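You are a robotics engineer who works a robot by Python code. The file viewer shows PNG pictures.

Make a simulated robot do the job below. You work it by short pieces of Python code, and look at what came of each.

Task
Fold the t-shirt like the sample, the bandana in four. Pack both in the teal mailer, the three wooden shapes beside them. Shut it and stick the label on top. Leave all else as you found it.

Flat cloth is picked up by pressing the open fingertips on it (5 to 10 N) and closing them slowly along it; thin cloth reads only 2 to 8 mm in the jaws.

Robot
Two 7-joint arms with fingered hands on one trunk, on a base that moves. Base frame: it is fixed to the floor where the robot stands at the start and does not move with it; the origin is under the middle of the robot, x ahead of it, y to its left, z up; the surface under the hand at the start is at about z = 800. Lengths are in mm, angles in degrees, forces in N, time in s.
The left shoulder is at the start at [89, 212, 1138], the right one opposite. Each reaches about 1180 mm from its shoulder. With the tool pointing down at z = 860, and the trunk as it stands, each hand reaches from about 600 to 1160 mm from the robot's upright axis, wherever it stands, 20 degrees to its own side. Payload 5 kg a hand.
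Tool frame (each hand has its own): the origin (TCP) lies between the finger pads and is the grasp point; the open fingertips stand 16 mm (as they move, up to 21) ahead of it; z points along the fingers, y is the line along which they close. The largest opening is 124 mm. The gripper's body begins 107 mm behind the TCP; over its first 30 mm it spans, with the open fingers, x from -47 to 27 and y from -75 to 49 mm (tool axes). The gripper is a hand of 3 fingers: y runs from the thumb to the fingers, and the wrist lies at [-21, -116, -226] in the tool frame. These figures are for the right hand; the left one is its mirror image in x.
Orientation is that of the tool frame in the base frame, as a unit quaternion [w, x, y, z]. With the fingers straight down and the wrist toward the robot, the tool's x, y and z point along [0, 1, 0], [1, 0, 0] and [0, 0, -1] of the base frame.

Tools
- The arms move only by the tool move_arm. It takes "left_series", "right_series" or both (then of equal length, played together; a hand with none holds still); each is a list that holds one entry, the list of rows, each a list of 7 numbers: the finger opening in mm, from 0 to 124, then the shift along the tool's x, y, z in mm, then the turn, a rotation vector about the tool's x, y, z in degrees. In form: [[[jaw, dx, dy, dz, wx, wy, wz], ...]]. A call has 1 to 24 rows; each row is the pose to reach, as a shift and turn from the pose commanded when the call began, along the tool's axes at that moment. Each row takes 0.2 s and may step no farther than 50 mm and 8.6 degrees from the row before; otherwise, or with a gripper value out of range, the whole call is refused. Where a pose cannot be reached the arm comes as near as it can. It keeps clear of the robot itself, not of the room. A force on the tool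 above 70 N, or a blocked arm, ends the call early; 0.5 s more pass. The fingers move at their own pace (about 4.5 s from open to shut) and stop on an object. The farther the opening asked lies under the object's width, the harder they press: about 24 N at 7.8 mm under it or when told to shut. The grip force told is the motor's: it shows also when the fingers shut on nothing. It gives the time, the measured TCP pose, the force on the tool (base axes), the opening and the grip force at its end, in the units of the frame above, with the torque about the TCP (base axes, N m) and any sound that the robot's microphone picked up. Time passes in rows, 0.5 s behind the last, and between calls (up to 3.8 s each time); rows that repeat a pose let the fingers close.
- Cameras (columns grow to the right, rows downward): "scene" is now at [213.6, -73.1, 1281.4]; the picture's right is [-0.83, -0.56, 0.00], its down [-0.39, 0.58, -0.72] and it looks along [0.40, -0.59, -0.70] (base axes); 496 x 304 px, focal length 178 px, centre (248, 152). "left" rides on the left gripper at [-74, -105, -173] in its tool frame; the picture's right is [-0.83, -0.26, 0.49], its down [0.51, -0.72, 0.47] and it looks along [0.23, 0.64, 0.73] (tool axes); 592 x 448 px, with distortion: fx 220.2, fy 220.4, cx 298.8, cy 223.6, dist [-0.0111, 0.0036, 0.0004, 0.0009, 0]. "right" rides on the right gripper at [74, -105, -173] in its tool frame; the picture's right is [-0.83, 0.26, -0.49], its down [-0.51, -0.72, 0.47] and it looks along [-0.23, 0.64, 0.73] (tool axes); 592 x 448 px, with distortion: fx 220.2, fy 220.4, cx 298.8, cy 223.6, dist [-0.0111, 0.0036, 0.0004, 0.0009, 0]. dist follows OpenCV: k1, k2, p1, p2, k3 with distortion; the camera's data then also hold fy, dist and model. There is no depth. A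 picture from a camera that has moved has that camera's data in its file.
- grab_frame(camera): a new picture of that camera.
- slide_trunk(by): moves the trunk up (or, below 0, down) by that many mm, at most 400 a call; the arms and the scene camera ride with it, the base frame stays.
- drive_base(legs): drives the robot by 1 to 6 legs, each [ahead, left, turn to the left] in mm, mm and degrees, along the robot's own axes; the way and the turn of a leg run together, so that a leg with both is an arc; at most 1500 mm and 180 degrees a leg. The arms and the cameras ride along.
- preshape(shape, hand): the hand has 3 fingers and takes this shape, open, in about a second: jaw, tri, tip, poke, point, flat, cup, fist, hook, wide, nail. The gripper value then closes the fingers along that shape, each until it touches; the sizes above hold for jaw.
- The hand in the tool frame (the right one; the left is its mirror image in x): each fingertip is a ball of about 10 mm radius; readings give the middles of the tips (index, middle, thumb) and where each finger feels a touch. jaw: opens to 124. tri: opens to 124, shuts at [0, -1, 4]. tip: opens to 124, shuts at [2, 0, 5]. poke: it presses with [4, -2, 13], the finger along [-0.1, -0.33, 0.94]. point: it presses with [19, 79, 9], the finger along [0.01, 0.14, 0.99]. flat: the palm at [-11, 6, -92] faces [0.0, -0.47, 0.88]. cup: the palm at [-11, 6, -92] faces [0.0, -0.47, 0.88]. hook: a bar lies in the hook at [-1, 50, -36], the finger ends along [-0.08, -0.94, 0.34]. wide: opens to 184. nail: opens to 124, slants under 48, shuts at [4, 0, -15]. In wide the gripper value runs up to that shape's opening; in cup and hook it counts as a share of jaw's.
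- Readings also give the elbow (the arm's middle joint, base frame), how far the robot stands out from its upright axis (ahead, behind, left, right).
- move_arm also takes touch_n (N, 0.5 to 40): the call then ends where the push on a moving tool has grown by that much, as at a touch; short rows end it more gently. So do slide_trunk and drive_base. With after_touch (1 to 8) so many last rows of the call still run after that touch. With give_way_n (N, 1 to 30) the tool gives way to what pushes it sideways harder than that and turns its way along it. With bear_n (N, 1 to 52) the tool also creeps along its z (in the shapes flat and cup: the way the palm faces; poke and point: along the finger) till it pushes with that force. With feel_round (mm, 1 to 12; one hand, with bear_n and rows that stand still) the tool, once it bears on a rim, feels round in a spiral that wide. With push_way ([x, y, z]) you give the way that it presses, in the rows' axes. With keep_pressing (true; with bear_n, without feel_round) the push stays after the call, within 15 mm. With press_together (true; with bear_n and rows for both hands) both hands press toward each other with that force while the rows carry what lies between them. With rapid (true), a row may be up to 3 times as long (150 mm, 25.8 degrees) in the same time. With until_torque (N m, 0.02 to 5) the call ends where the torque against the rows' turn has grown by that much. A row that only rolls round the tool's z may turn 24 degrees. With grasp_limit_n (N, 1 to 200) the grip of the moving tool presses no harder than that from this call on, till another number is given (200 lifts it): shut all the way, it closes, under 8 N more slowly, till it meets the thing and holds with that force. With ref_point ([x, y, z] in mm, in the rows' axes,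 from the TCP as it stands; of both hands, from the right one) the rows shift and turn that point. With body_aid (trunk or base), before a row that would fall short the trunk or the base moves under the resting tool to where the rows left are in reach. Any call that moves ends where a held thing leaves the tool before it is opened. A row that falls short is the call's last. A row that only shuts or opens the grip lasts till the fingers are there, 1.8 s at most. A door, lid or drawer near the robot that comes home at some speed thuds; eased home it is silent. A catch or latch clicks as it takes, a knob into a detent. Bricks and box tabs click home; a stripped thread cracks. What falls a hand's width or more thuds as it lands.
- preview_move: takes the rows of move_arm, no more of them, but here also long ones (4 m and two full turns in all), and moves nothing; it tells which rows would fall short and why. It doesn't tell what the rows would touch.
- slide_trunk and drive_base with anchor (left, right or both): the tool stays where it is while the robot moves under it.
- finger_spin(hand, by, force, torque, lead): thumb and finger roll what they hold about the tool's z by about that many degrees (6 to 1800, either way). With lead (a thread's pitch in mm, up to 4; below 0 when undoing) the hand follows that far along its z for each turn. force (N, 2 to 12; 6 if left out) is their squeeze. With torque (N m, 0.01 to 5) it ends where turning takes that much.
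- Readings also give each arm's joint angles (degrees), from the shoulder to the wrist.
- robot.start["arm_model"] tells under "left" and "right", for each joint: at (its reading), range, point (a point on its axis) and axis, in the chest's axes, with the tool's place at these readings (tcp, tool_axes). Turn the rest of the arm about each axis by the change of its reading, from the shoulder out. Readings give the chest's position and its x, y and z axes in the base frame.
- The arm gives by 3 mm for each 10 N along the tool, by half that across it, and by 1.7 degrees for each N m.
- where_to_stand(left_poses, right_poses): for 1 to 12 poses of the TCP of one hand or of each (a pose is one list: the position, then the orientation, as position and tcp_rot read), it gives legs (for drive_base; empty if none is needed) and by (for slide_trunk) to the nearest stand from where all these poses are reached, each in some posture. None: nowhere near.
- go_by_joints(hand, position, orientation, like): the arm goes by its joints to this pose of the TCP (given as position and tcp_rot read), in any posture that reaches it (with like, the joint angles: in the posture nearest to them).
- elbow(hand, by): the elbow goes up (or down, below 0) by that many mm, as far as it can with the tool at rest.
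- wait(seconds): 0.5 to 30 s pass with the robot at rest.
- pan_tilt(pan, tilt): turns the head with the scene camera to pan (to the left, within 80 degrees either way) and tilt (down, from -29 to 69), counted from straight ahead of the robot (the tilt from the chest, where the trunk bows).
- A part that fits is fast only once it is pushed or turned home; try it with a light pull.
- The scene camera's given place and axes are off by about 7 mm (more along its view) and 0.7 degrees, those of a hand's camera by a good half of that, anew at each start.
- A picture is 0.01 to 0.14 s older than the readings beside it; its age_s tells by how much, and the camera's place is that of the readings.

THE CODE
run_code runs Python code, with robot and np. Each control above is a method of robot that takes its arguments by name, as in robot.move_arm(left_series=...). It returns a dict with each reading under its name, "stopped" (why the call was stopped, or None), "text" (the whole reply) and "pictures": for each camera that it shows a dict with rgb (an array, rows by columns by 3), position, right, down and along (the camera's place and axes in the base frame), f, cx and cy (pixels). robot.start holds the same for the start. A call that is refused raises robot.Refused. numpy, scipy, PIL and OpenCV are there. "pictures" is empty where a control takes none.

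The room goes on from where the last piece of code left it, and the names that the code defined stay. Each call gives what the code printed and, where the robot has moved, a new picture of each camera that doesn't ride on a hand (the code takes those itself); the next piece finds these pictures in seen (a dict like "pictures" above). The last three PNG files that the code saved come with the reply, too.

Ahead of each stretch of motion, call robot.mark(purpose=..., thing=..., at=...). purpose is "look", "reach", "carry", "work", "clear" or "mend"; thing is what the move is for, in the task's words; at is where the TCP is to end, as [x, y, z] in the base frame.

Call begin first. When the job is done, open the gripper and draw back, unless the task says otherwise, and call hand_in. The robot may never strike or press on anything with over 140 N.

Request:
begin()

```text
The code runs in /workdir/runs/start0.
time: 0.0
left_position: [670.6, -112.9, 1004.3]
left_tcp_rot: [-0.003, 0.706, 0.708, -0.003]
left_wrist_force: [0.0, 0.0, 0.0]
left_torque: [0.0, 0.0, 0.0]
left_opening: 123.8
left_grip_force: 0.1
left_shape: jaw
left_fingertips: [[-8.7, 70.7, 3.2], [15.5, 72.5, 4.3], [0.6, -71.8, 2.6]]
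left_joint angles: [127.2, 20.6, -82.1, 113.6, 59.9, -98.0, 88.9]
left_elbow: [548.0, 346.9, 1172.3]
right_position: [416.0, -553.1, 941.7]
right_tcp_rot: [-0.004, 0.706, 0.708, -0.001]
right_wrist_force: [0.0, 0.0, 0.0]
right_torque: [0.0, 0.0, 0.0]
right_opening: 123.8
right_grip_force: 0.1
right_shape: jaw
right_fingertips: [[9.6, 71.5, 4.6], [-16.3, 72.1, 4.5], [0.4, -72.2, 1.9]]
right_joint angles: [50.9, 142.5, -55.7, 134.6, -32.6, 5.1, 149.1]
right_elbow: [0.9, -527.1, 1489.3]
trunk travel left (down, up): [-330.0, 234.0]
robot x, y, heading: [0.8, -4.0, -0.0]
stands out: [770.0, 290.0, 420.0, 670.0]
chest position: [72.6, 0.1, 1149.2]
chest axes: [[0.8334, 0.0001, -0.5527], [-0.0001, 1.0, 0.0], [0.5527, 0.0001, 0.8334]]
head pan, tilt: [-55.9, 44.3]
at 0 s; pictures: scene
```

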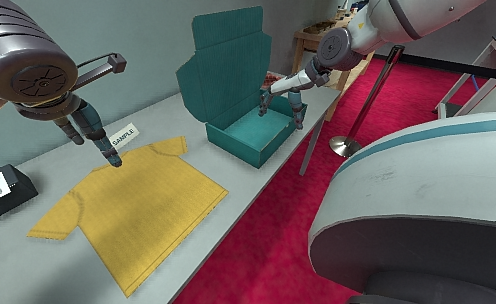

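```python
import numpy as np, json
from PIL import Image
for k,v in robot.start.items():
    if k not in('pictures',): print(k, v if k!='text' else '')
print(robot.start['pictures'].keys())
def save(p,name,s=2):
    im=Image.fromarray(p['rgb']); im=im.resize((im.width*s,im.height*s),Image.LANCZOS); im.save(name)
r=robot.grab_frame(camera='left'); pl=r['pictures']['left']; save(pl,'l.png')
r=robot.grab_frame(camera='right'); pr=r['pictures']['right']; save(pr,'r.png')
r=robot.grab_frame(camera='scene'); ps=r['pictures']['scene']; save(ps,'s.png',3)
print({k:v for k,v in pl.items() if k!='rgb'})
print({k:v for k,v in ps.items() if k!='rgb'})
```

```text
stopped None
text 
time 0.0
left_position [670.6, -112.9, 1004.3]
left_tcp_rot [-0.003, 0.706, 0.708, -0.003]
left_wrist_force [0.0, 0.0, 0.0]
left_torque [0.0, 0.0, 0.0]
left_opening 123.8
left_grip_force 0.1
left_shape jaw
left_fingertips [[-8.7, 70.7, 3.2], [15.5, 72.5, 4.3], [0.6, -71.8, 2.6]]
left_joint angles [127.2, 20.6, -82.1, 113.6, 59.9, -98.0, 88.9]
left_elbow [548.0, 346.9, 1172.3]
right_position [416.0, -553.1, 941.7]
right_tcp_rot [-0.004, 0.706, 0.708, -0.001]
right_wrist_force [0.0, 0.0, 0.0]
right_torque [0.0, 0.0, 0.0]
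right_opening 123.8
right_grip_force 0.1
right_shape jaw
right_fingertips [[9.6, 71.5, 4.6], [-16.3, 72.1, 4.5], [0.4, -72.2, 1.9]]
right_joint angles [50.9, 142.5, -55.7, 134.6, -32.6, 5.1, 149.1]
right_elbow [0.9, -527.1, 1489.3]
trunk travel left (down, up) [-330.0, 234.0]
robot x, y, heading [0.8, -4.0, -0.0]
stands out [770.0, 290.0, 420.0, 670.0]
chest position [72.6, 0.1, 1149.2]
chest axes [[0.8334, 0.0001, -0.5527], [-0.0001, 1.0, 0.0], [0.5527, 0.0001, 0.8334]]
head pan, tilt [-55.9, 44.3]
arm_model {'left': {'at': [127.15, 20.62, -82.07, 113.62, 59.89, -97.99, 88.89], 'range': [[-66.0, 170.0], [-23.0, 147.0], [-147.0, 147.0], [2.0, 144.0], [-164.0, 164.0], [-115.0, 115.0], [-172.0, 172.0]], 'point': [[20.0, 127.9, 0.0], [20.0, 211.7, 0.0], [127.1, 262.3, 81.1], [383.9, 346.9, 281.9], [394.2, 205.2, 314.6], [358.0, -92.3, 334.8], [409.7, -92.1, 316.2]], 'axis': [[0.0, -1.0, 0.0], [-0.604, 0.0, 0.797], [-0.746, -0.3521, -0.5653], [0.6369, -0.1291, -0.7601], [0.1205, 0.9904, -0.0672], [-0.3392, -0.0226, -0.9404], [-0.9407, -0.0028, 0.3394]], 'slides': [False, False, False, False, False, False, False], 'tcp': [578.4, -113.0, 209.4], 'tool_axes': [[-0.0037, 1.0, -0.002], [0.8371, 0.0042, 0.547], [0.547, 0.0004, -0.8371]]}, 'right': {'at': [50.89, 142.49, -55.74, 134.6, -32.58, 5.07, 149.07], 'range': [[-66.0, 170.0], [-23.0, 147.0], [-147.0, 147.0], [2.0, 144.0], [-164.0, 164.0], [-115.0, 115.0], [-172.0, 172.0]], 'point': [[20.0, -128.0, 0.0], [20.0, -211.7, 0.0], [-68.3, -299.1, 71.8], [-247.7, -526.6, 243.7], [-108.5, -564.2, 221.8], [180.7, -576.0, 141.9], [232.4, -575.7, 123.2]], 'axis': [[0.0, -1.0, 0.0], [-0.6308, 0.0, -0.7759], [-0.6155, -0.6089, 0.5004], [0.2554, 0.4466, 0.8575], [0.9631, -0.0393, -0.2663], [0.1693, 0.8576, 0.4856], [0.9408, 0.0062, -0.3389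]], 'slides': [False, False, False, False, False, False, False], 'tcp': [400.9, -553.1, 16.6], 'tool_axes': [[-0.0057, 1.0, 0.0024], [0.8369, 0.0035, 0.5474], [0.5474, 0.0051, -0.8369]]}}
dict_keys(['scene', 'right', 'left'])
{'position': array([ 567.6, -186.8, 1178.2]), 'right': array([-0.2617, -0.8311, -0.4908]), 'down': array([-0.7261,  0.5045, -0.4672]), 'along': array([ 0.6359,  0.2342, -0.7355]), 'f': 220.2, 'cx': 298.8, 'cy': 223.6, 'fy': 220.4, 'dist': array([-0.0111,  0.0036,  0.0004,  0.0009,  0.    ]), 'model': 'radial', 'age_s': 0.044}
{'position': array([ 213.6,  -73.1, 1281.4]), 'right': array([-0.8279, -0.5608,  0.    ]), 'down': array([-0.3919,  0.5785, -0.7154]), 'along': array([ 0.4012, -0.5923, -0.6987]), 'f': 178.2, 'cx': 248.0, 'cy': 152.0, 'age_s': 0.043}
at 0 s; pictures: l.png, r.png, s.png
```

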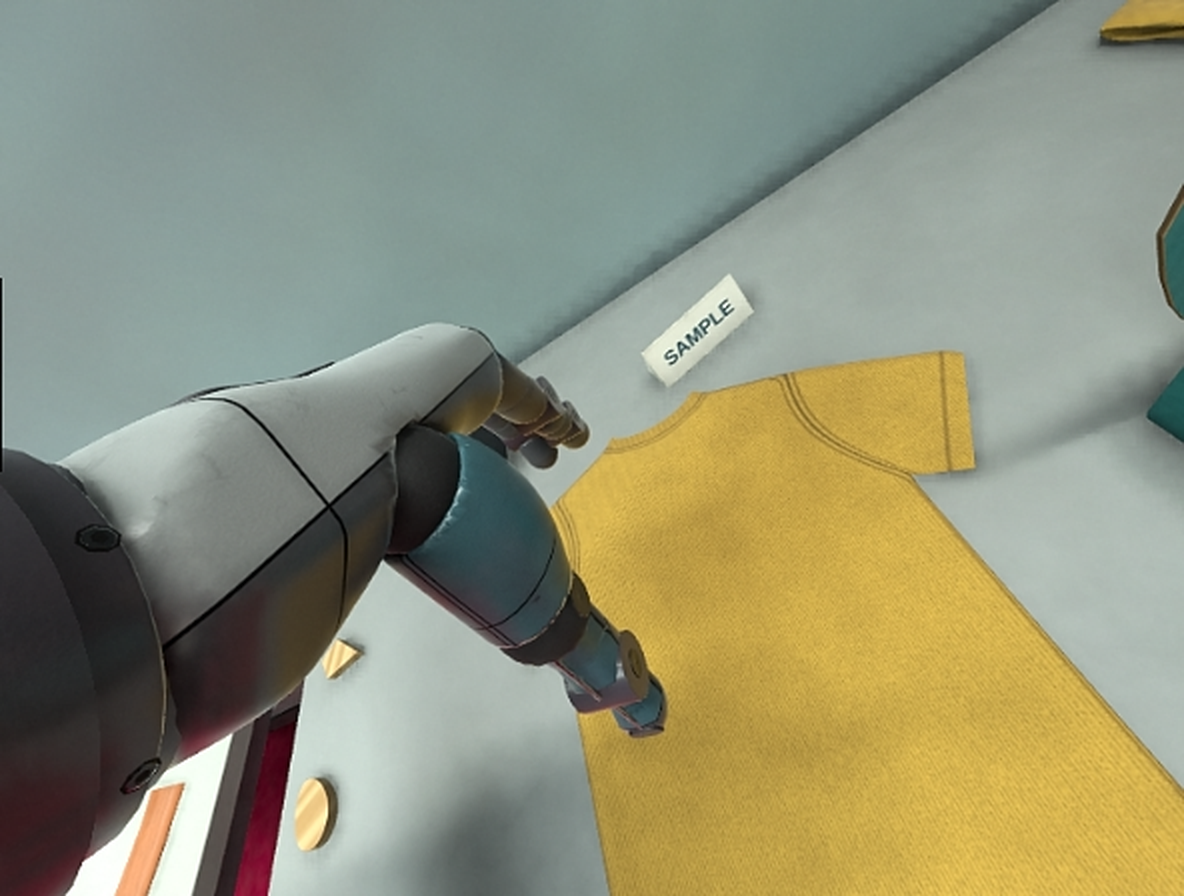

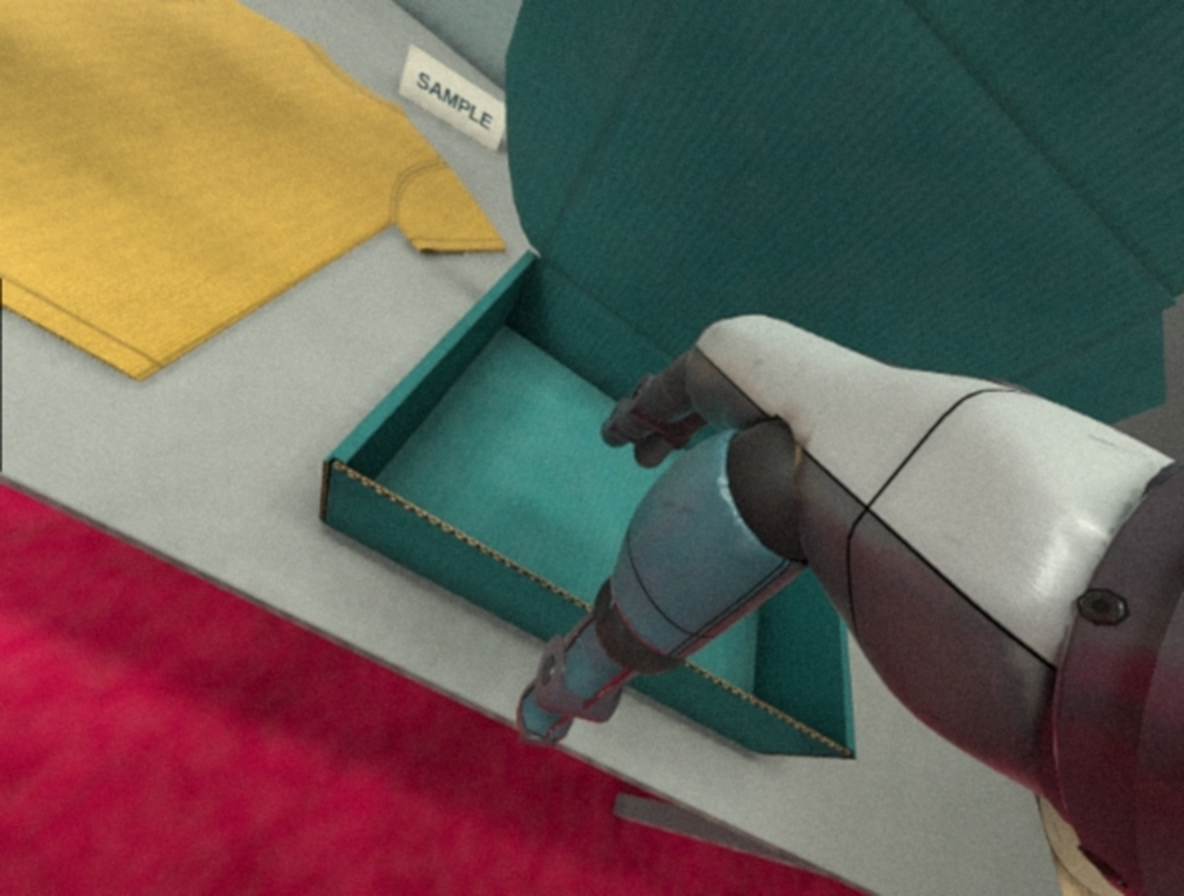

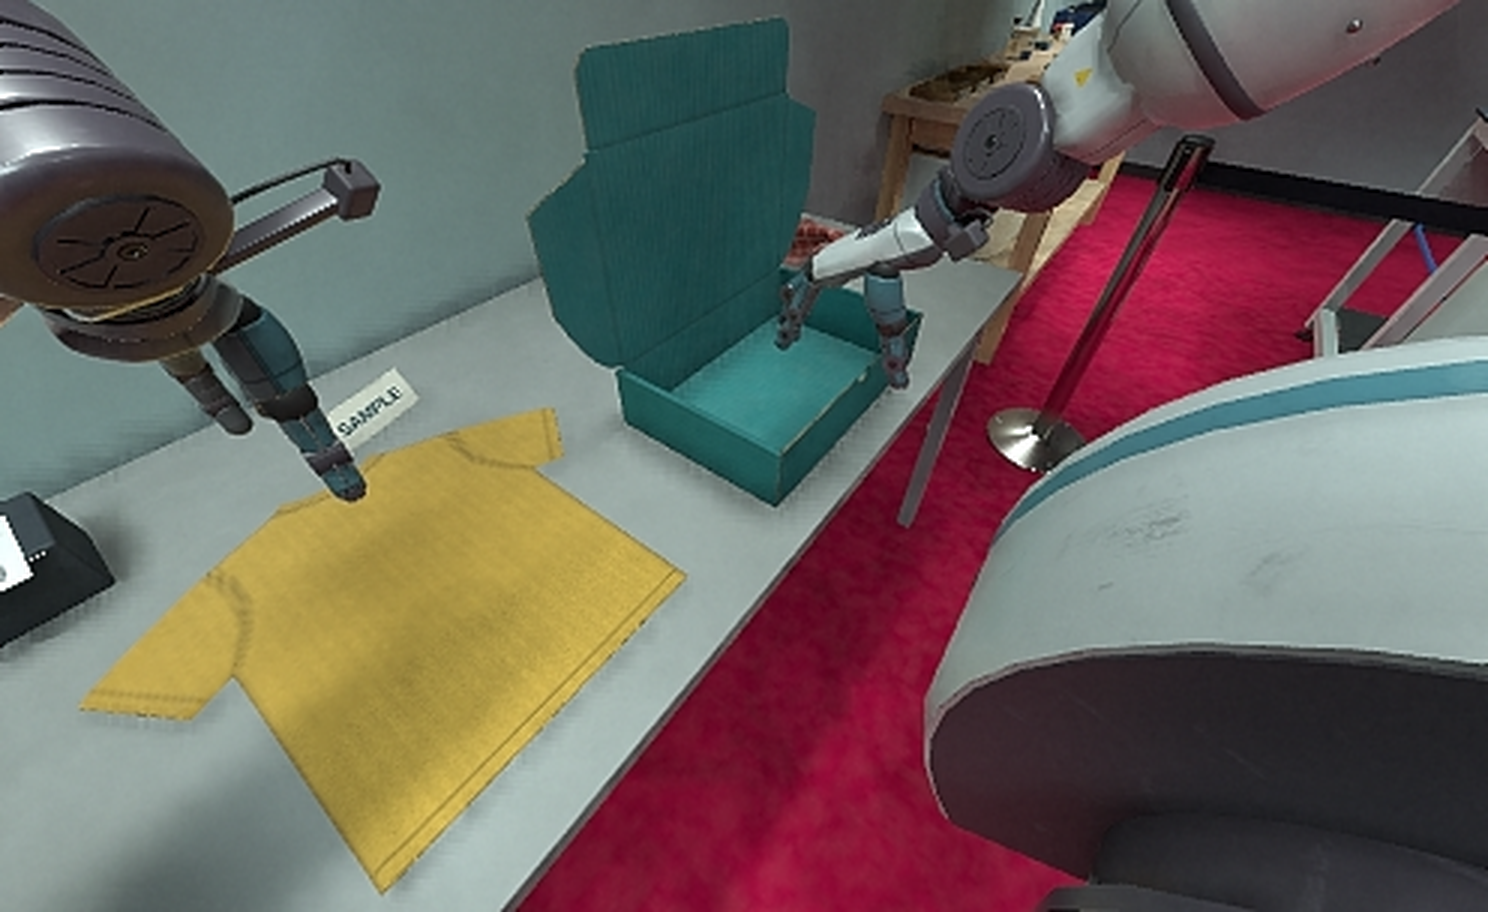

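```python
import cv2, pickle
from scipy.spatial.transform import Rotation as Rot, Slerp
def ray(p,u,v):
    if 'dist' in p and p.get('dist') is not None:
        K=np.array([[p['f'],0,p['cx']],[0,p.get('fy',p['f']),p['cy']],[0,0,1]])
        x,y=cv2.undistortPoints(np.array([[[u,v]]],float),K,np.array(p['dist'],float))[0,0]
    else:
        x=(u-p['cx'])/p['f']; y=(v-p['cy'])/p['f']
    d=np.array(p['right'])*x+np.array(p['down'])*y+np.array(p['along'])
    return np.array(p['position'],float),d/np.linalg.norm(d)
def onz(p,u,v,z=800,s=1):
    o,d=ray(p,(u+0.5)/s-0.5 if s!=1 else u,(v+0.5)/s-0.5 if s!=1 else v); return o+d*(z-o[2])/d[2]
def proj(p,X):
    X=np.atleast_2d(np.array(X,float))-np.array(p['position'])
    c=np.stack([X@np.array(p['right']),X@np.array(p['down']),X@np.array(p['along'])],1)
    zz=np.where(c[:,2]>1e-6,c[:,2],np.nan)
    x=c[:,0]/zz;y=c[:,1]/zz
    if 'dist' in p and p.get('dist') is not None:
        k1,k2,p1,p2,k3=p['dist']; r2=x*x+y*y; f=1+k1*r2+k2*r2*r2+k3*r2**3
        x,y=x*f+2*p1*x*y+p2*(r2+2*x*x), y*f+p1*(r2+2*y*y)+2*p2*x*y
    return np.stack([x*p['f']+p['cx'],y*p.get('fy',p['f'])+p['cy']],1)
def tri(obs):
    A=np.zeros((3,3));b=np.zeros(3);R=[]
    for p,u,v in obs:
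        o,d=ray(p,u,v);M=np.eye(3)-np.outer(d,d);A+=M;b+=M@o;R.append((o,M))
    X=np.linalg.solve(A,b);return X,[float(np.linalg.norm(M@(X-o))) for o,M in R]
def ortho(p,x0,x1,y0,y1,z=800,res=1.0,grid=50,name=None):
    # top view: up = +x, left = +y
    xs=np.arange(x1,x0,-res); ys=np.arange(y1,y0,-res)
    X,Y=np.meshgrid(xs,ys,indexing='ij')
    uv=proj(p,np.stack([X.ravel(),Y.ravel(),np.full(X.size,z)],1))
    uv=np.nan_to_num(uv,nan=-1e4).astype(np.float32).reshape(X.shape+(2,))
    im=cv2.remap(p['rgb'],uv[...,0],uv[...,1],cv2.INTER_CUBIC)
    im=np.ascontiguousarray(im)
    if grid:
        ov=im.copy()
        for x in np.arange(np.ceil(x0/grid)*grid,x1,grid):
            r=int(round((x1-x)/res)); cv2.line(ov,(0,r),(im.shape[1],r),(255,255,255),1)
        for y in np.arange(np.ceil(y0/grid)*grid,y1,grid):
            c=int(round((y1-y)/res)); cv2.line(ov,(c,0),(c,im.shape[0]),(255,255,255),1)
        im=cv2.addWeighted(ov,0.3,im,0.7,0)
        for x in np.arange(np.ceil(x0/grid)*grid,x1,grid):
            r=int(round((x1-x)/res)); cv2.putText(im,str(int(x)),(2,r-2),0,0.4,(255,255,255),1)
        for y in np.arange(np.ceil(y0/grid)*grid,y1,grid):
            c=int(round((y1-y)/res)); cv2.putText(im,str(int(y)),(c+2,12),0,0.4,(255,255,255),1)
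    if name: Image.fromarray(im).save(name)
    return im
def grab(c): return robot.grab_frame(camera=c)['pictures'][c]
P={'l0':pl,'r0':pr,'s0':ps}
robot.mark(purpose='look',thing='the table: shapes and label')
r=robot.pan_tilt(pan=20,tilt=25)
print(r['text'])
P['s1']=grab('scene'); save(P['s1'],'s.png',3)
```

```text
time: 1.9
left_position: [670.6, -112.9, 1004.3]
left_tcp_rot: [-0.003, 0.706, 0.708, -0.003]
left_wrist_force: [0.0, 0.0, -0.1]
left_torque: [-0.01, -0.01, 0.0]
left_opening: 123.8
left_grip_force: 0.1
left_shape: jaw
left_fingertips: [[-8.7, 70.7, 3.2], [15.5, 72.5, 4.3], [0.6, -71.8, 2.6]]
left_joint angles: [127.2, 20.6, -82.1, 113.6, 59.9, -98.0, 88.9]
left_elbow: [548.0, 346.9, 1172.3]
right_position: [416.0, -553.1, 941.7]
right_tcp_rot: [-0.004, 0.706, 0.708, -0.001]
right_wrist_force: [-0.2, 0.2, 0.3]
right_torque: [-0.04, 0.0, -0.02]
right_opening: 123.8
right_grip_force: 0.1
right_shape: jaw
right_fingertips: [[9.6, 71.5, 4.6], [-16.3, 72.1, 4.5], [0.4, -72.2, 1.9]]
right_joint angles: [50.9, 142.5, -55.7, 134.6, -32.6, 5.1, 149.1]
right_elbow: [0.9, -527.1, 1489.3]
trunk travel left (down, up): [-330.0, 234.0]
robot x, y, heading: [0.8, -4.0, -0.0]
stands out: [770.0, 290.0, 420.0, 670.0]
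chest position: [72.6, 0.1, 1149.2]
chest axes: [[0.8334, 0.0001, -0.5527], [-0.0001, 1.0, 0.0], [0.5527, 0.0001, 0.8334]]
head pan, tilt: [19.9, 25.1]
at 2 s; pictures: scene, s.png
```

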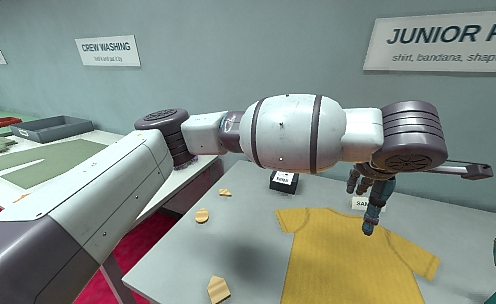

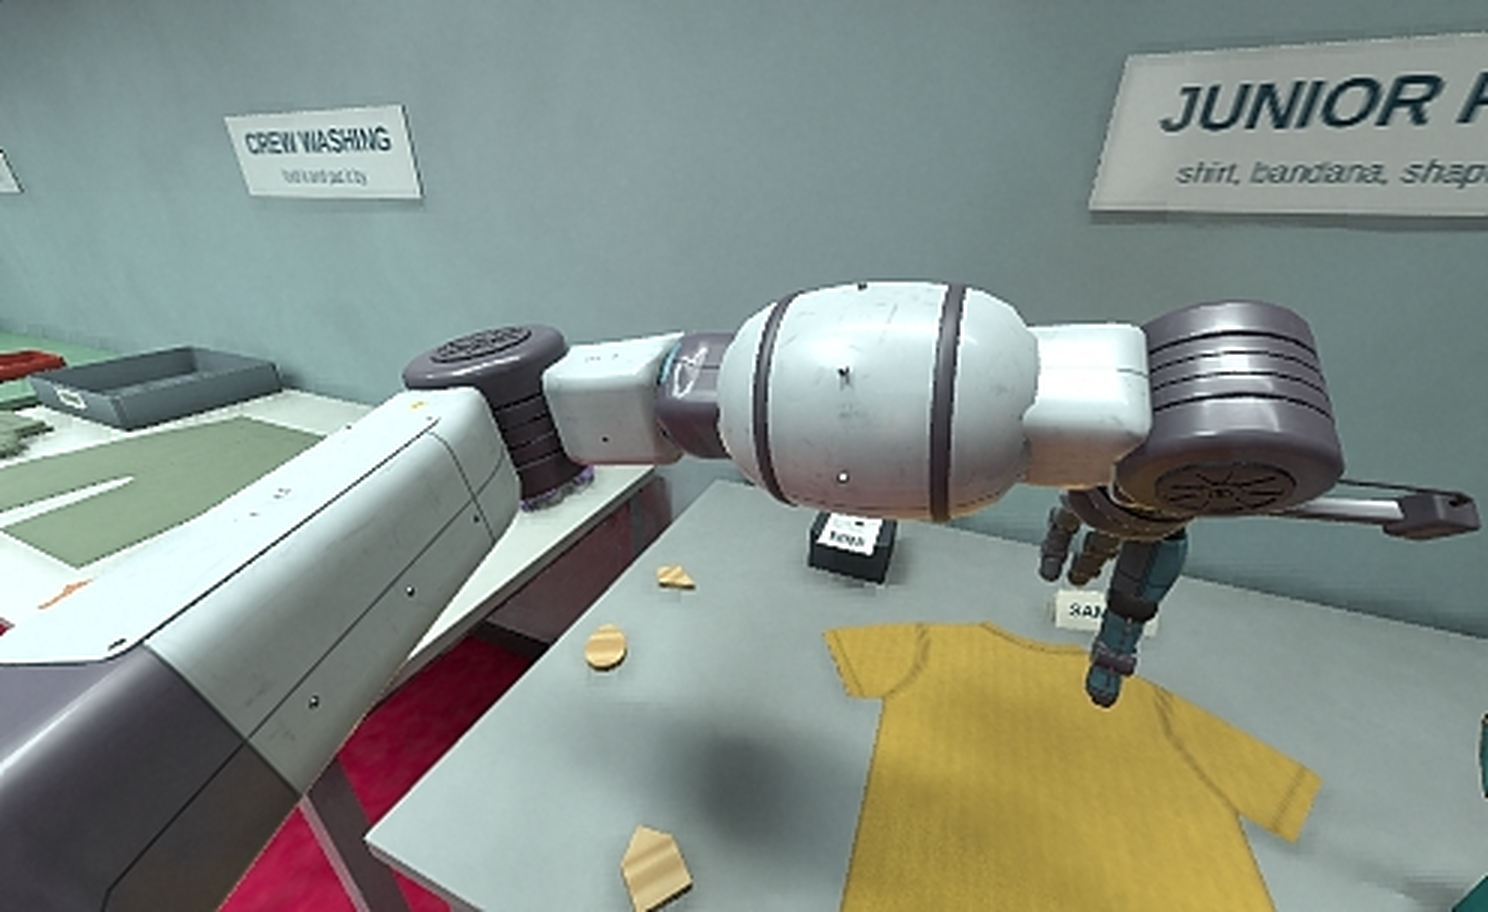

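```python
robot.mark(purpose='look',thing='the sample and the bandana')
r=robot.pan_tilt(pan=-35,tilt=12)
P['s2']=grab('scene'); save(P['s2'],'s.png',3)
ortho(P['s0'],250,1200,-1500,600,res=1.5,grid=100,name='o0.png')
ortho(P['s1'],250,1200,-600,700,res=1.0,grid=100,name='o1.png')
```

```text
at 4 s; pictures: scene, s.png, o0.png, o1.png
```

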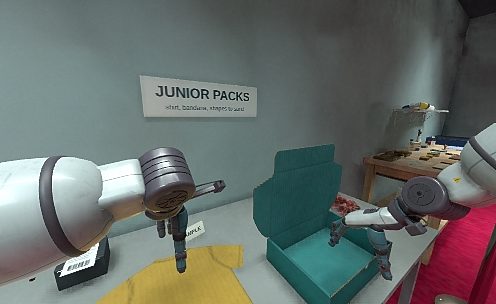

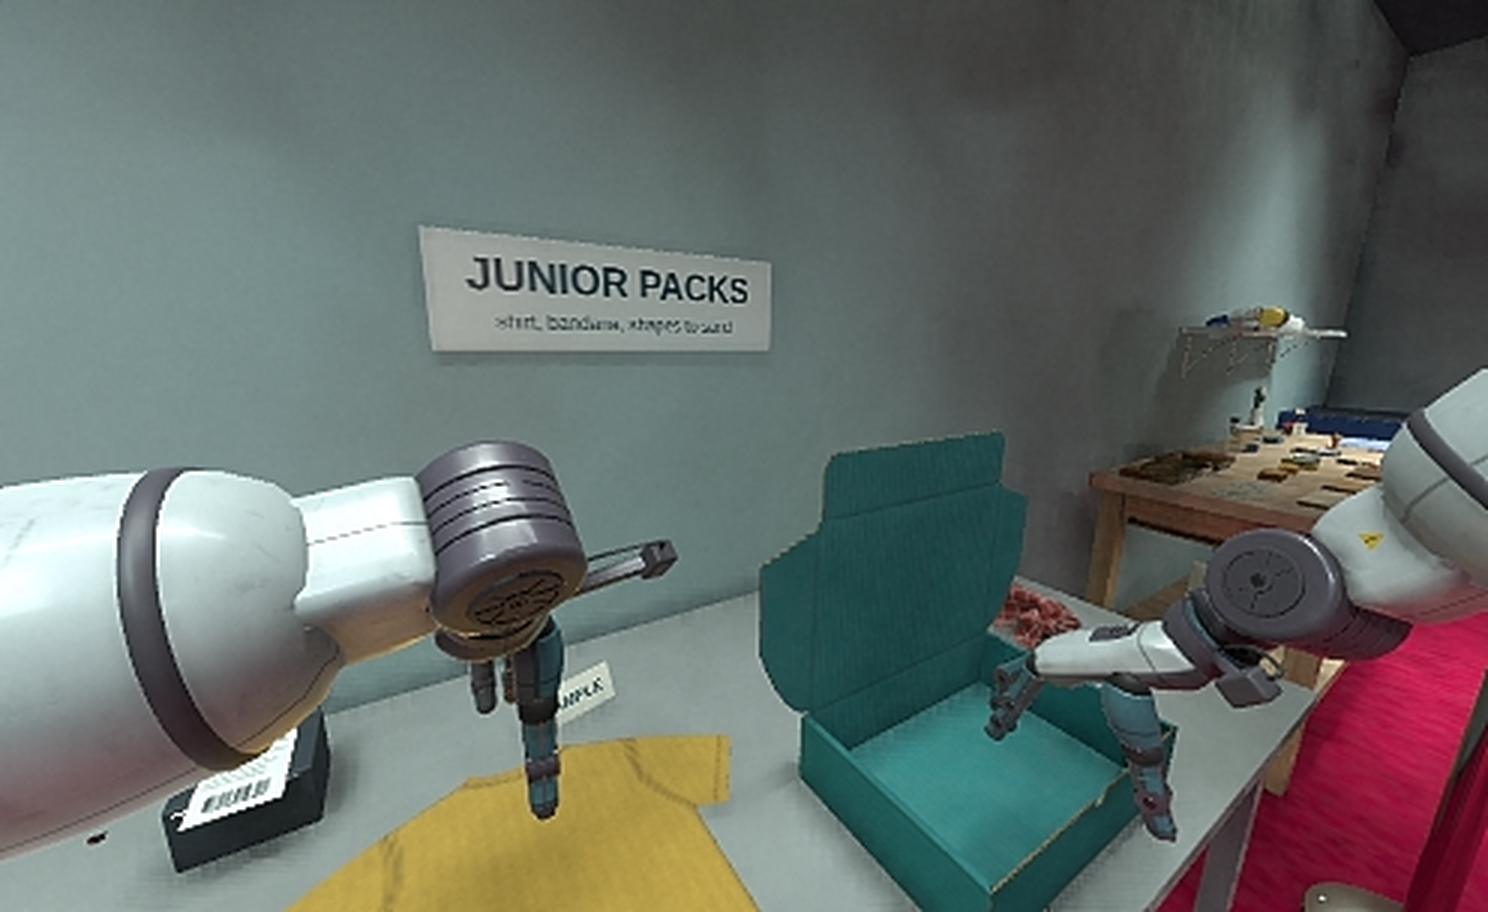

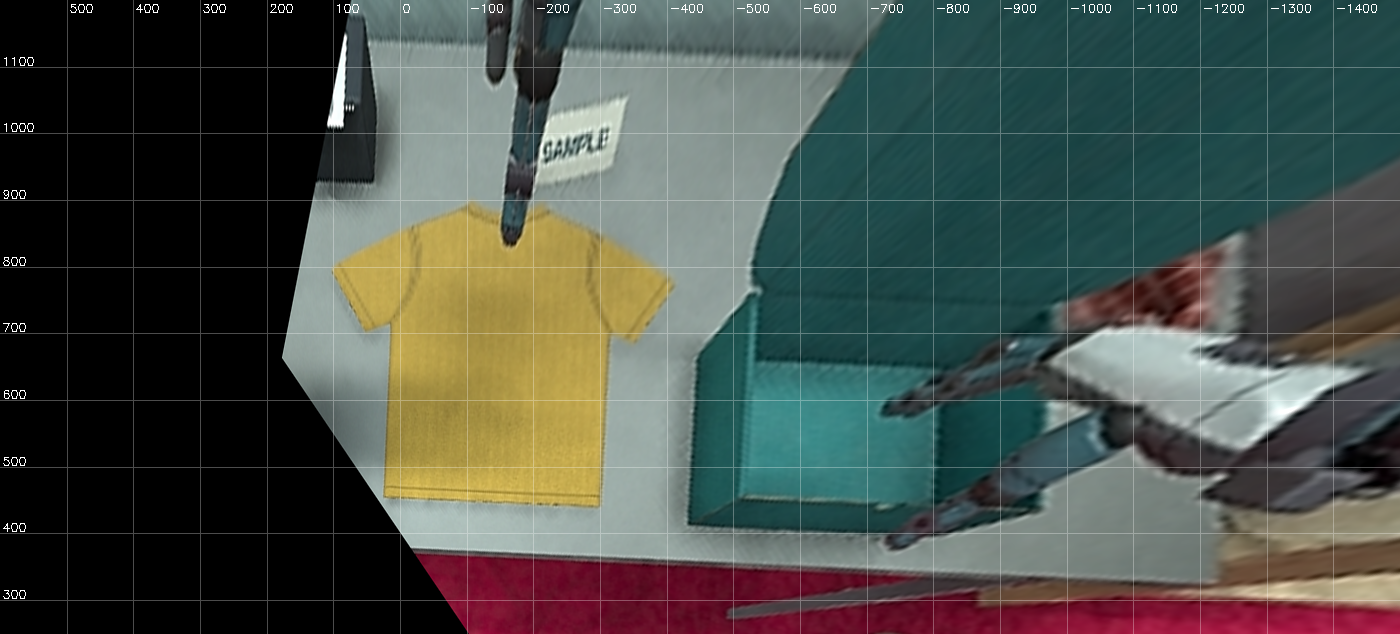

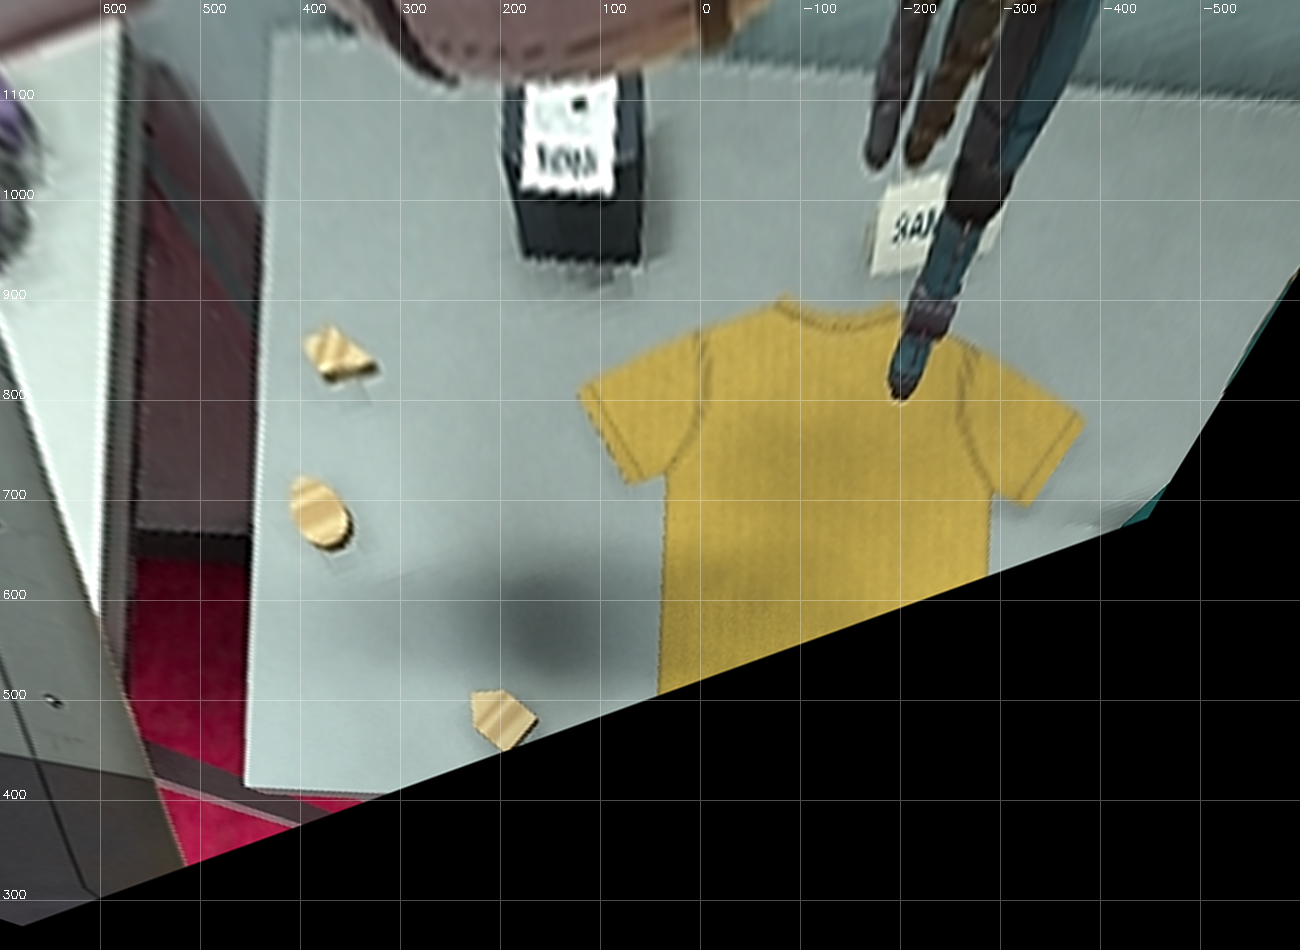

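```python
ortho(P['l0'],300,1200,-900,500,res=1.0,grid=100,name='o0.png')
ortho(P['r0'],250,1200,-1100,200,res=1.0,grid=100,name='o1.png')
ortho(P['s2'],250,1200,-1400,300,res=1.2,grid=100,name='o2.png')
for k in P: print(k,P[k]['position'],P[k]['along'])
```

```text
l0 [ 567.6 -186.8 1178.2] [ 0.6359  0.2342 -0.7355]
r0 [ 312.8 -481.5 1115.2] [ 0.6377 -0.2265 -0.7361]
s0 [ 213.6  -73.1 1281.4] [ 0.4012 -0.5923 -0.6987]
s1 [ 258.3   34.3 1313.5] [ 0.8514  0.3088 -0.4241]
s2 [ 248.4  -58.8 1336.4] [ 0.8022 -0.5592 -0.2093]
at 4 s; pictures: o0.png, o1.png, o2.png
```

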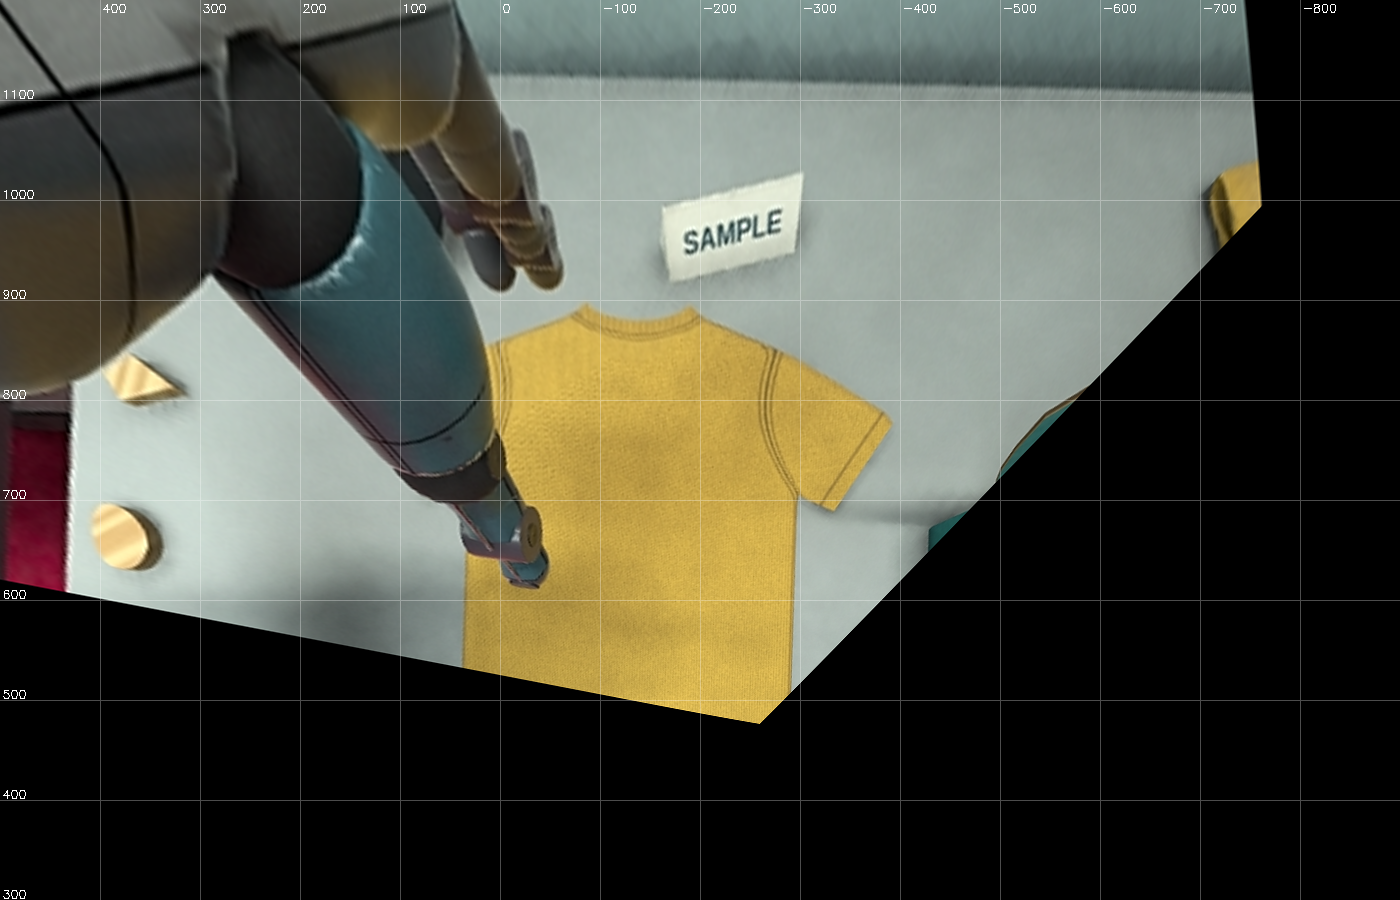

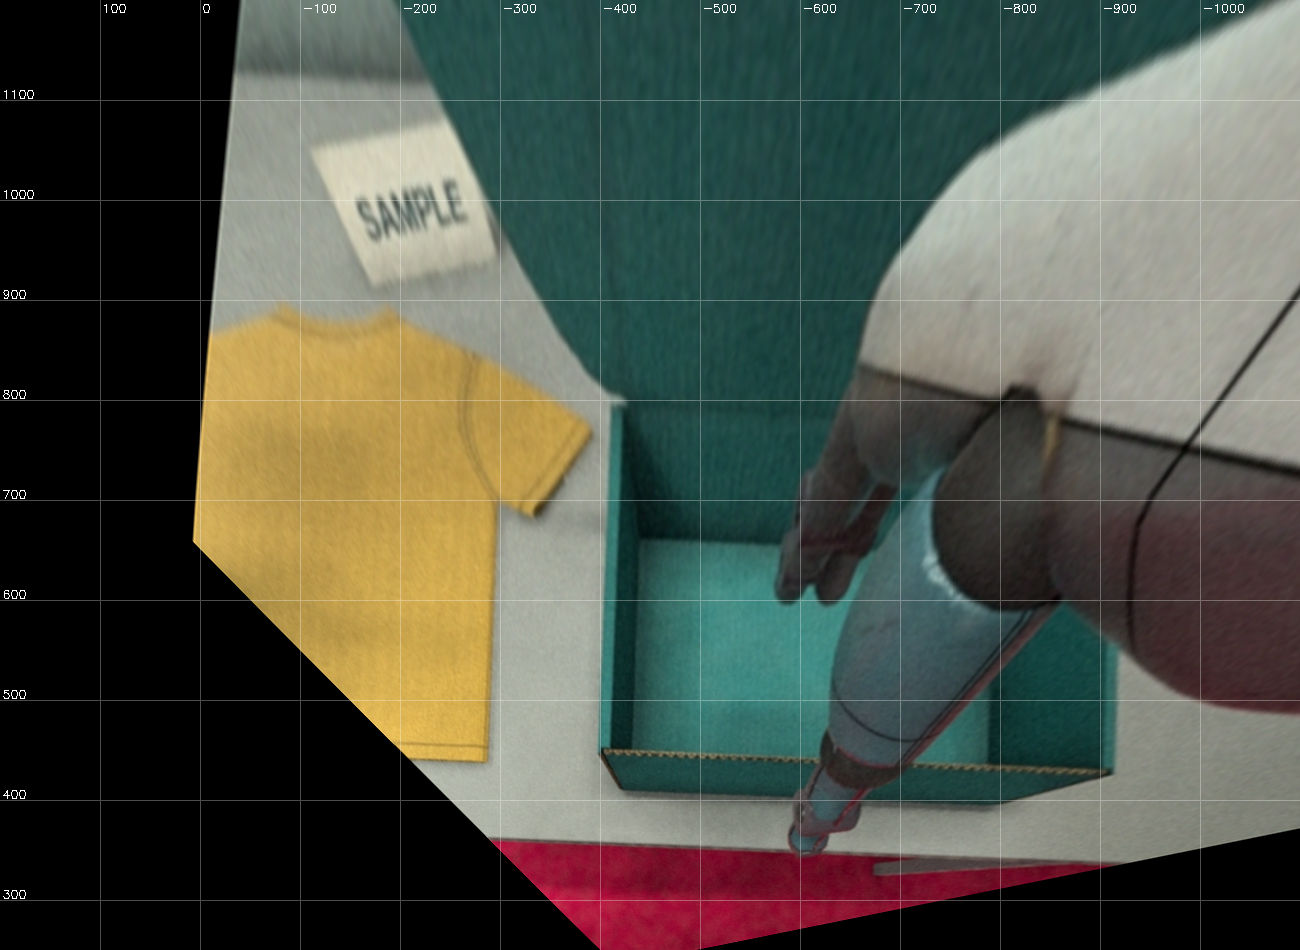

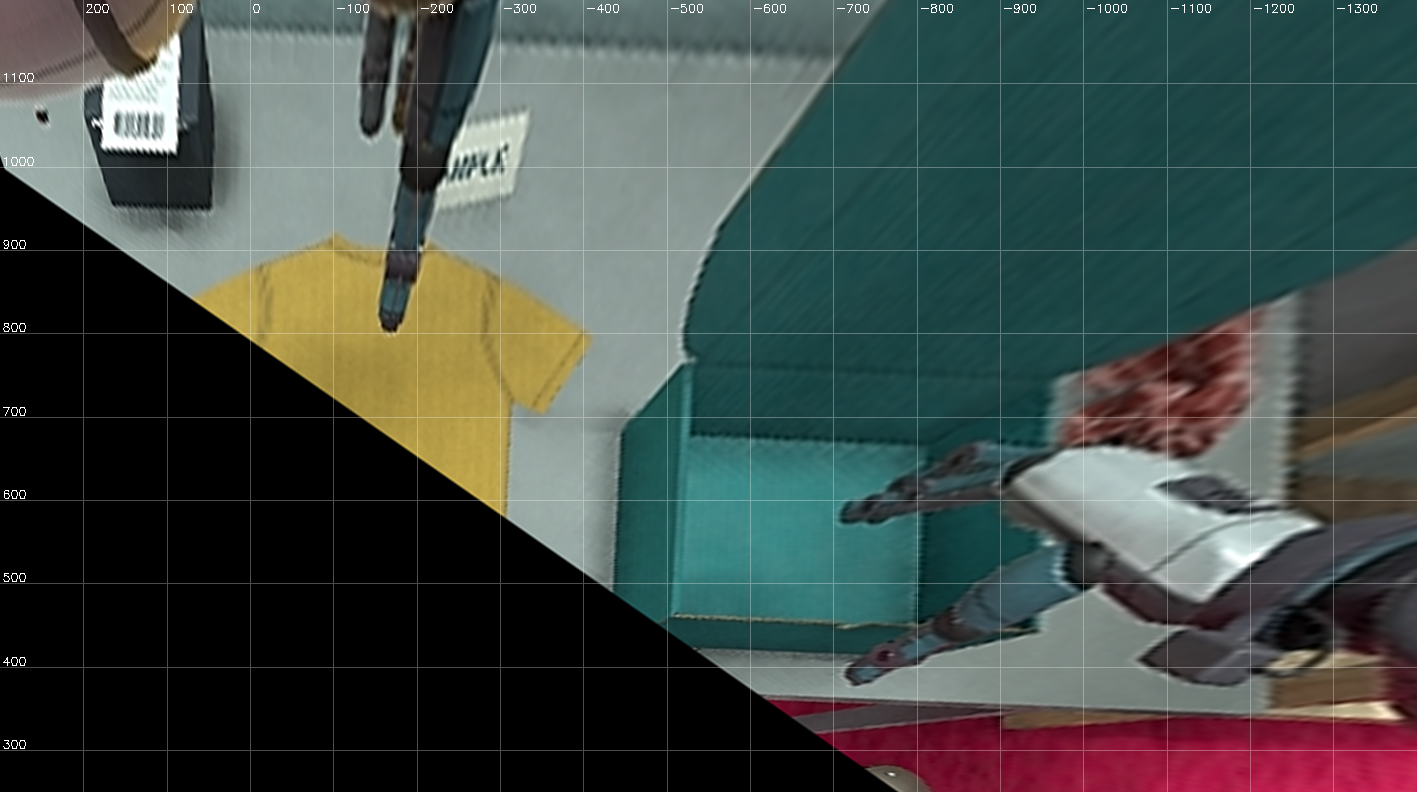

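```python
def S(u,v,s): return ((u+0.5)/s-0.5,(v+0.5)/s-0.5)
def ony(p,u,v,y,s=1):
    o,d=ray(p,*S(u,v,s)); return o+d*(y-o[1])/d[1]
np.set_printoptions(precision=1,suppress=True)
for nm,a,b in [('flapTL',(582,50),(830,455)),('creaseL',(588,152),(822,518)),('hingeL',(620,367),(805,710))]:
    print(nm,ony(P['s0'],*a,-445,3),ony(P['s2'],*b,-445,3))
for nm,a,b in [('flapTR',(788,17),(1003,432)),('creaseR',(790,95),(1003,485))]:
    print(nm,ony(P['s0'],*a,-795,3),ony(P['s2'],*b,-795,3))
print('hinge',tri([(P['s0'],*S(620,367,3)),(P['r0'],*S(530,252,2))]))
print('ear low',tri([(P['s0'],*S(555,318,3)),(P['r0'],*S(510,185,2)),(P['l0'],*S(1158,240,2))]))
print('ear low',tri([(P['s0'],*S(555,318,3)),(P['s2'],*S(761,660,3)),(P['l0'],*S(1158,240,2))]))

ST={}
def upd(r):
    for k,v in r.items():
        if k not in('pictures','text'): ST[k]=v
    return r
upd(robot.start)
def q2R(q): return Rot.from_quat([q[1],q[2],q[3],q[0]])
def R2q(R): x,y,z,w=R.as_quat(); return [float(w),float(x),float(y),float(z)]
def pose(h): return np.array(ST[h+'_position'],float),q2R(ST[h+'_tcp_rot'])
RD=Rot.from_matrix(np.array([[0,1,0],[1,0,0],[0,0,-1]],float).T)
def ori(yaw=0,pitch=0,roll=0):
    # yaw about base z (0: thumb near the robot, fingers far); pitch>0: fingers' z tilts toward tool +y; roll>0: toward tool +x
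    return Rot.from_euler('z',yaw,degrees=True)*RD*Rot.from_euler('x',-pitch,degrees=True)*Rot.from_euler('y',roll,degrees=True)
CMD={h:pose(h) for h in('left','right')}
JAW={'left':124.,'right':124.}
def torows(h,poses,base=None):
    p0,R0=base or CMD[h]
    return [[float(j)]+[float(a) for a in R0.inv().apply(np.array(p,float)-p0)]+[float(a) for a in (R0.inv()*R).as_rotvec(degrees=True)] for p,R,j in poses]
def brief(r,hands=('left','right')):
    print('t',r.get('time'),'stopped:',r.get('stopped'))
    for h in hands:
        print(' ',h,r[h+'_position'],'F',r[h+'_wrist_force'],'open',r[h+'_opening'],'grip',r[h+'_grip_force'],'J',r[h+'_joint angles'],'elb',r[h+'_elbow'])
    known=('time','left_','right_','trunk travel','robot x','stands out','chest','head pan')
    for ln in r['text'].split('\n'):
        if not ln.startswith(known) or 'touch' in ln or 'feel' in ln: print('  >',ln)
AM=robot.start['arm_model']
def chest():
    return np.array(ST['chest position'],float),np.array(ST['chest axes'],float).T
def fk(h,q,full=False):
    m=AM[h]; R=np.eye(3); t=np.zeros(3); pts=[]
    for i in range(7):
        a=np.array(m['axis'][i]);a=a/np.linalg.norm(a);c=np.array(m['point'][i])
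        pts.append(R@c+t)
        Ri=Rot.from_rotvec(a*np.radians(q[i]-m['at'][i])).as_matrix()
        t=t+R@(c-Ri@c); R=R@Ri
    cp,cR=chest()
    p=cp+cR@(R@np.array(m['tcp'])+t); Rt=cR@R@np.array(m['tool_axes']).T
    if full: return p,Rt,[cp+cR@x for x in pts]
    return p,Rt
for h in('left','right'):
    p,Rt,pts=fk(h,ST[h+'_joint angles'],True); print(p,np.array(pts))
tgt=(np.array([900,-400,1050.]),ori(-50),124)
r=robot.preview_move(left_series=[torows('left',[tgt])]); print(r['text'])
```

```text
flapTL [ 624.5 -445.  1214.9] [ 646.8 -445.  1221.3]
creaseL [ 639.6 -445.  1138.8] [ 655.9 -445.  1149.7]
hingeL [ 653.5 -445.   896.4] [ 675.  -445.   899.9]
flapTR [ 639.6 -795.  1210.2] [ 657.8 -795.  1211.1]
creaseR [ 631.4 -795.  1131.4] [ 649.7 -795.  1134.3]
hinge (array([ 642.1, -436.2,  902.6]), [2.928226851214139, 2.928226851214362])
ear low (array([ 692.4, -400.9,  944.2]), [25.527755850654195, 31.799528524402678, 6.922780437450419])
ear low (array([ 684.7, -386.5,  978.1]), [6.7953584977762, 5.058844681190276, 9.077061510833193])
[ 670.5 -112.9 1004.3] [[  89.3  128.  1138.1]
 [  89.2  211.8 1138.1]
 [ 223.3  262.4 1146.7]
 [ 548.3  346.9 1172.3]
 [ 575.   205.2 1193.8]
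 [ 556.   -92.3 1230.5]
 [ 588.8  -92.1 1186.5]]
[ 416.1 -552.8  941.7] [[  89.3 -127.9 1138.1]
 [  89.3 -211.6 1138.1]
 [  55.4 -299.  1246.8]
 [   0.9 -526.4 1489.3]
 [ 104.8 -564.  1394.1]
 [ 301.8 -575.8 1167.8]
 [ 334.6 -575.4 1123.7]]
every row is in reach
left fingertips at the last pose, as now bent (base frame): [[939.0, -460.0, 1046.0], [959.0, -444.0, 1045.0], [854.0, -345.0, 1048.0]]
at 4 s; pictures: scene
```

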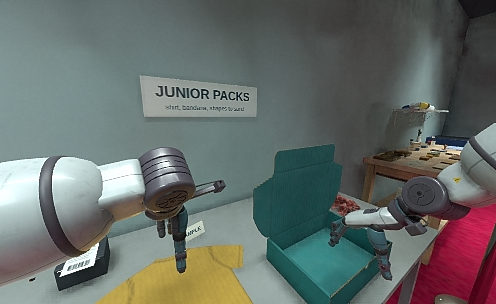

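```python
from scipy.interpolate import CubicSpline, PchipInterpolator
def dense(h,wps,start=None,n=200,smooth=True):
    p0,R0=start or CMD[h]
    W=[(np.array(p0,float),R0,JAW[h])]
    for w in wps:
        p=np.array(w[0],float); R=w[1] if len(w)>1 and w[1] is not None else W[-1][1]; j=w[2] if len(w)>2 and w[2] is not None else W[-1][2]
        W.append((p,R,j))
    d=[max(np.linalg.norm(b[0]-a[0])/50,np.degrees((a[1].inv()*b[1]).magnitude())/8.6,1e-2) for a,b in zip(W,W[1:])]
    s=np.r_[0,np.cumsum(d)]; s/=s[-1]
    pos=np.array([w[0] for w in W])
    f=PchipInterpolator(s,pos) if smooth and len(W)>2 else (lambda t: np.stack([np.interp(t,s,pos[:,k]) for k in range(3)],-1))
    sl=Slerp(s,Rot.concatenate([w[1] for w in W]))
    t=np.linspace(0,1,n)
    return f(t),sl(t),np.interp(t,s,[w[2] for w in W]),t
def plan(paths,step=40,astep=7.5,ease=True,smooth=True,nrows=None):
    D={h:dense(h,w,smooth=smooth,n=600) for h,w in paths.items()}
    cost=np.zeros(599)
    for h,(p,R,j,t) in D.items():
        c=np.maximum(np.linalg.norm(np.diff(p,axis=0),axis=1)/step,np.degrees((R[:-1].inv()*R[1:]).magnitude())/astep)
        cost=np.maximum(cost,c)
    cs=np.r_[0,np.cumsum(cost+1e-9)]; L=cs[-1]
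    if ease and L>2.0:
        n=int(np.ceil(L+1.0)); 
        if nrows: n=max(n,nrows)
        w=np.ones(n); w[0]=0.55; w[-1]=0.45
    else:
        n=max(1,int(np.ceil(L)))
        if nrows: n=max(n,nrows)
        w=np.ones(n)
    u=np.cumsum(w)/w.sum()*L
    tt=np.interp(u,cs,np.linspace(0,1,600))
    out={}
    for h,(p,R,j,t) in D.items():
        sl=Slerp(t,R)
        out[h]=[(np.array([np.interp(x,t,p[:,k]) for k in range(3)]),sl(min(x,1.0)),float(np.interp(x,t,j))) for x in tt]
    return out
def run(PL,quiet=False,**kw):
    n=len(next(iter(PL.values()))); i=0
    nch=int(np.ceil(n/24)); sz=int(np.ceil(n/nch))
    while i<n:
        args={h+'_series':[torows(h,PL[h][i:i+sz])] for h in PL}
        r=upd(robot.move_arm(**args,**kw))
        for h in PL:
            e=PL[h][min(i+sz,n)-1]; JAW[h]=e[2]
            if r['stopped'] or 'bear_n' in kw or 'give_way_n' in kw or np.linalg.norm(pose(h)[0]-e[0])>8: CMD[h]=pose(h)
            else: CMD[h]=(e[0],e[1])
        if r['stopped']: break
        i+=sz
    if not quiet: brief(r,tuple(PL))
    return r
def prev(PL):
    n=len(next(iter(PL.values())))
    idx=list(range(n)) if n<=24 else [int(round(x)) for x in np.linspace(0,n-1,24)]
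    r=robot.preview_move(**{h+'_series':[torows(h,[PL[h][i] for i in idx])] for h in PL}); print(n,'rows:',r['text']); return r
PL=plan({'left':[([850,-260,1020],ori(-25)),([930,-500,1010],ori(-52))]})
r=prev(PL)
if 'every row is in reach' in r['text']:
    robot.mark(purpose='look',thing='the sample',at=[930,-500,1010])
    r=run(PL)
    P['l1']=grab('left'); save(P['l1'],'l.png',2)
    ortho(P['l1'],700,1150,-1100,-550,z=812,res=0.5,name='o0.png')
```

```text
14 rows: left hand would fall short: row 11, 12, 13, 14 (row 11: joint 2 at its end (1 is at the shoulder); short by 10.0 mm and 1.0 degrees; no clear posture reaches the last pose from here; it does with the base 200.0 mm ahead and 0.0 to the left; with body_aid the robot looks for a place from which the rows are in reach)
left fingertips at the last pose, as now bent (base frame): [[967.0, -561.0, 1006.0], [987.0, -546.0, 1005.0], [886.0, -443.0, 1008.0]]
at 4 s; pictures: scene
```

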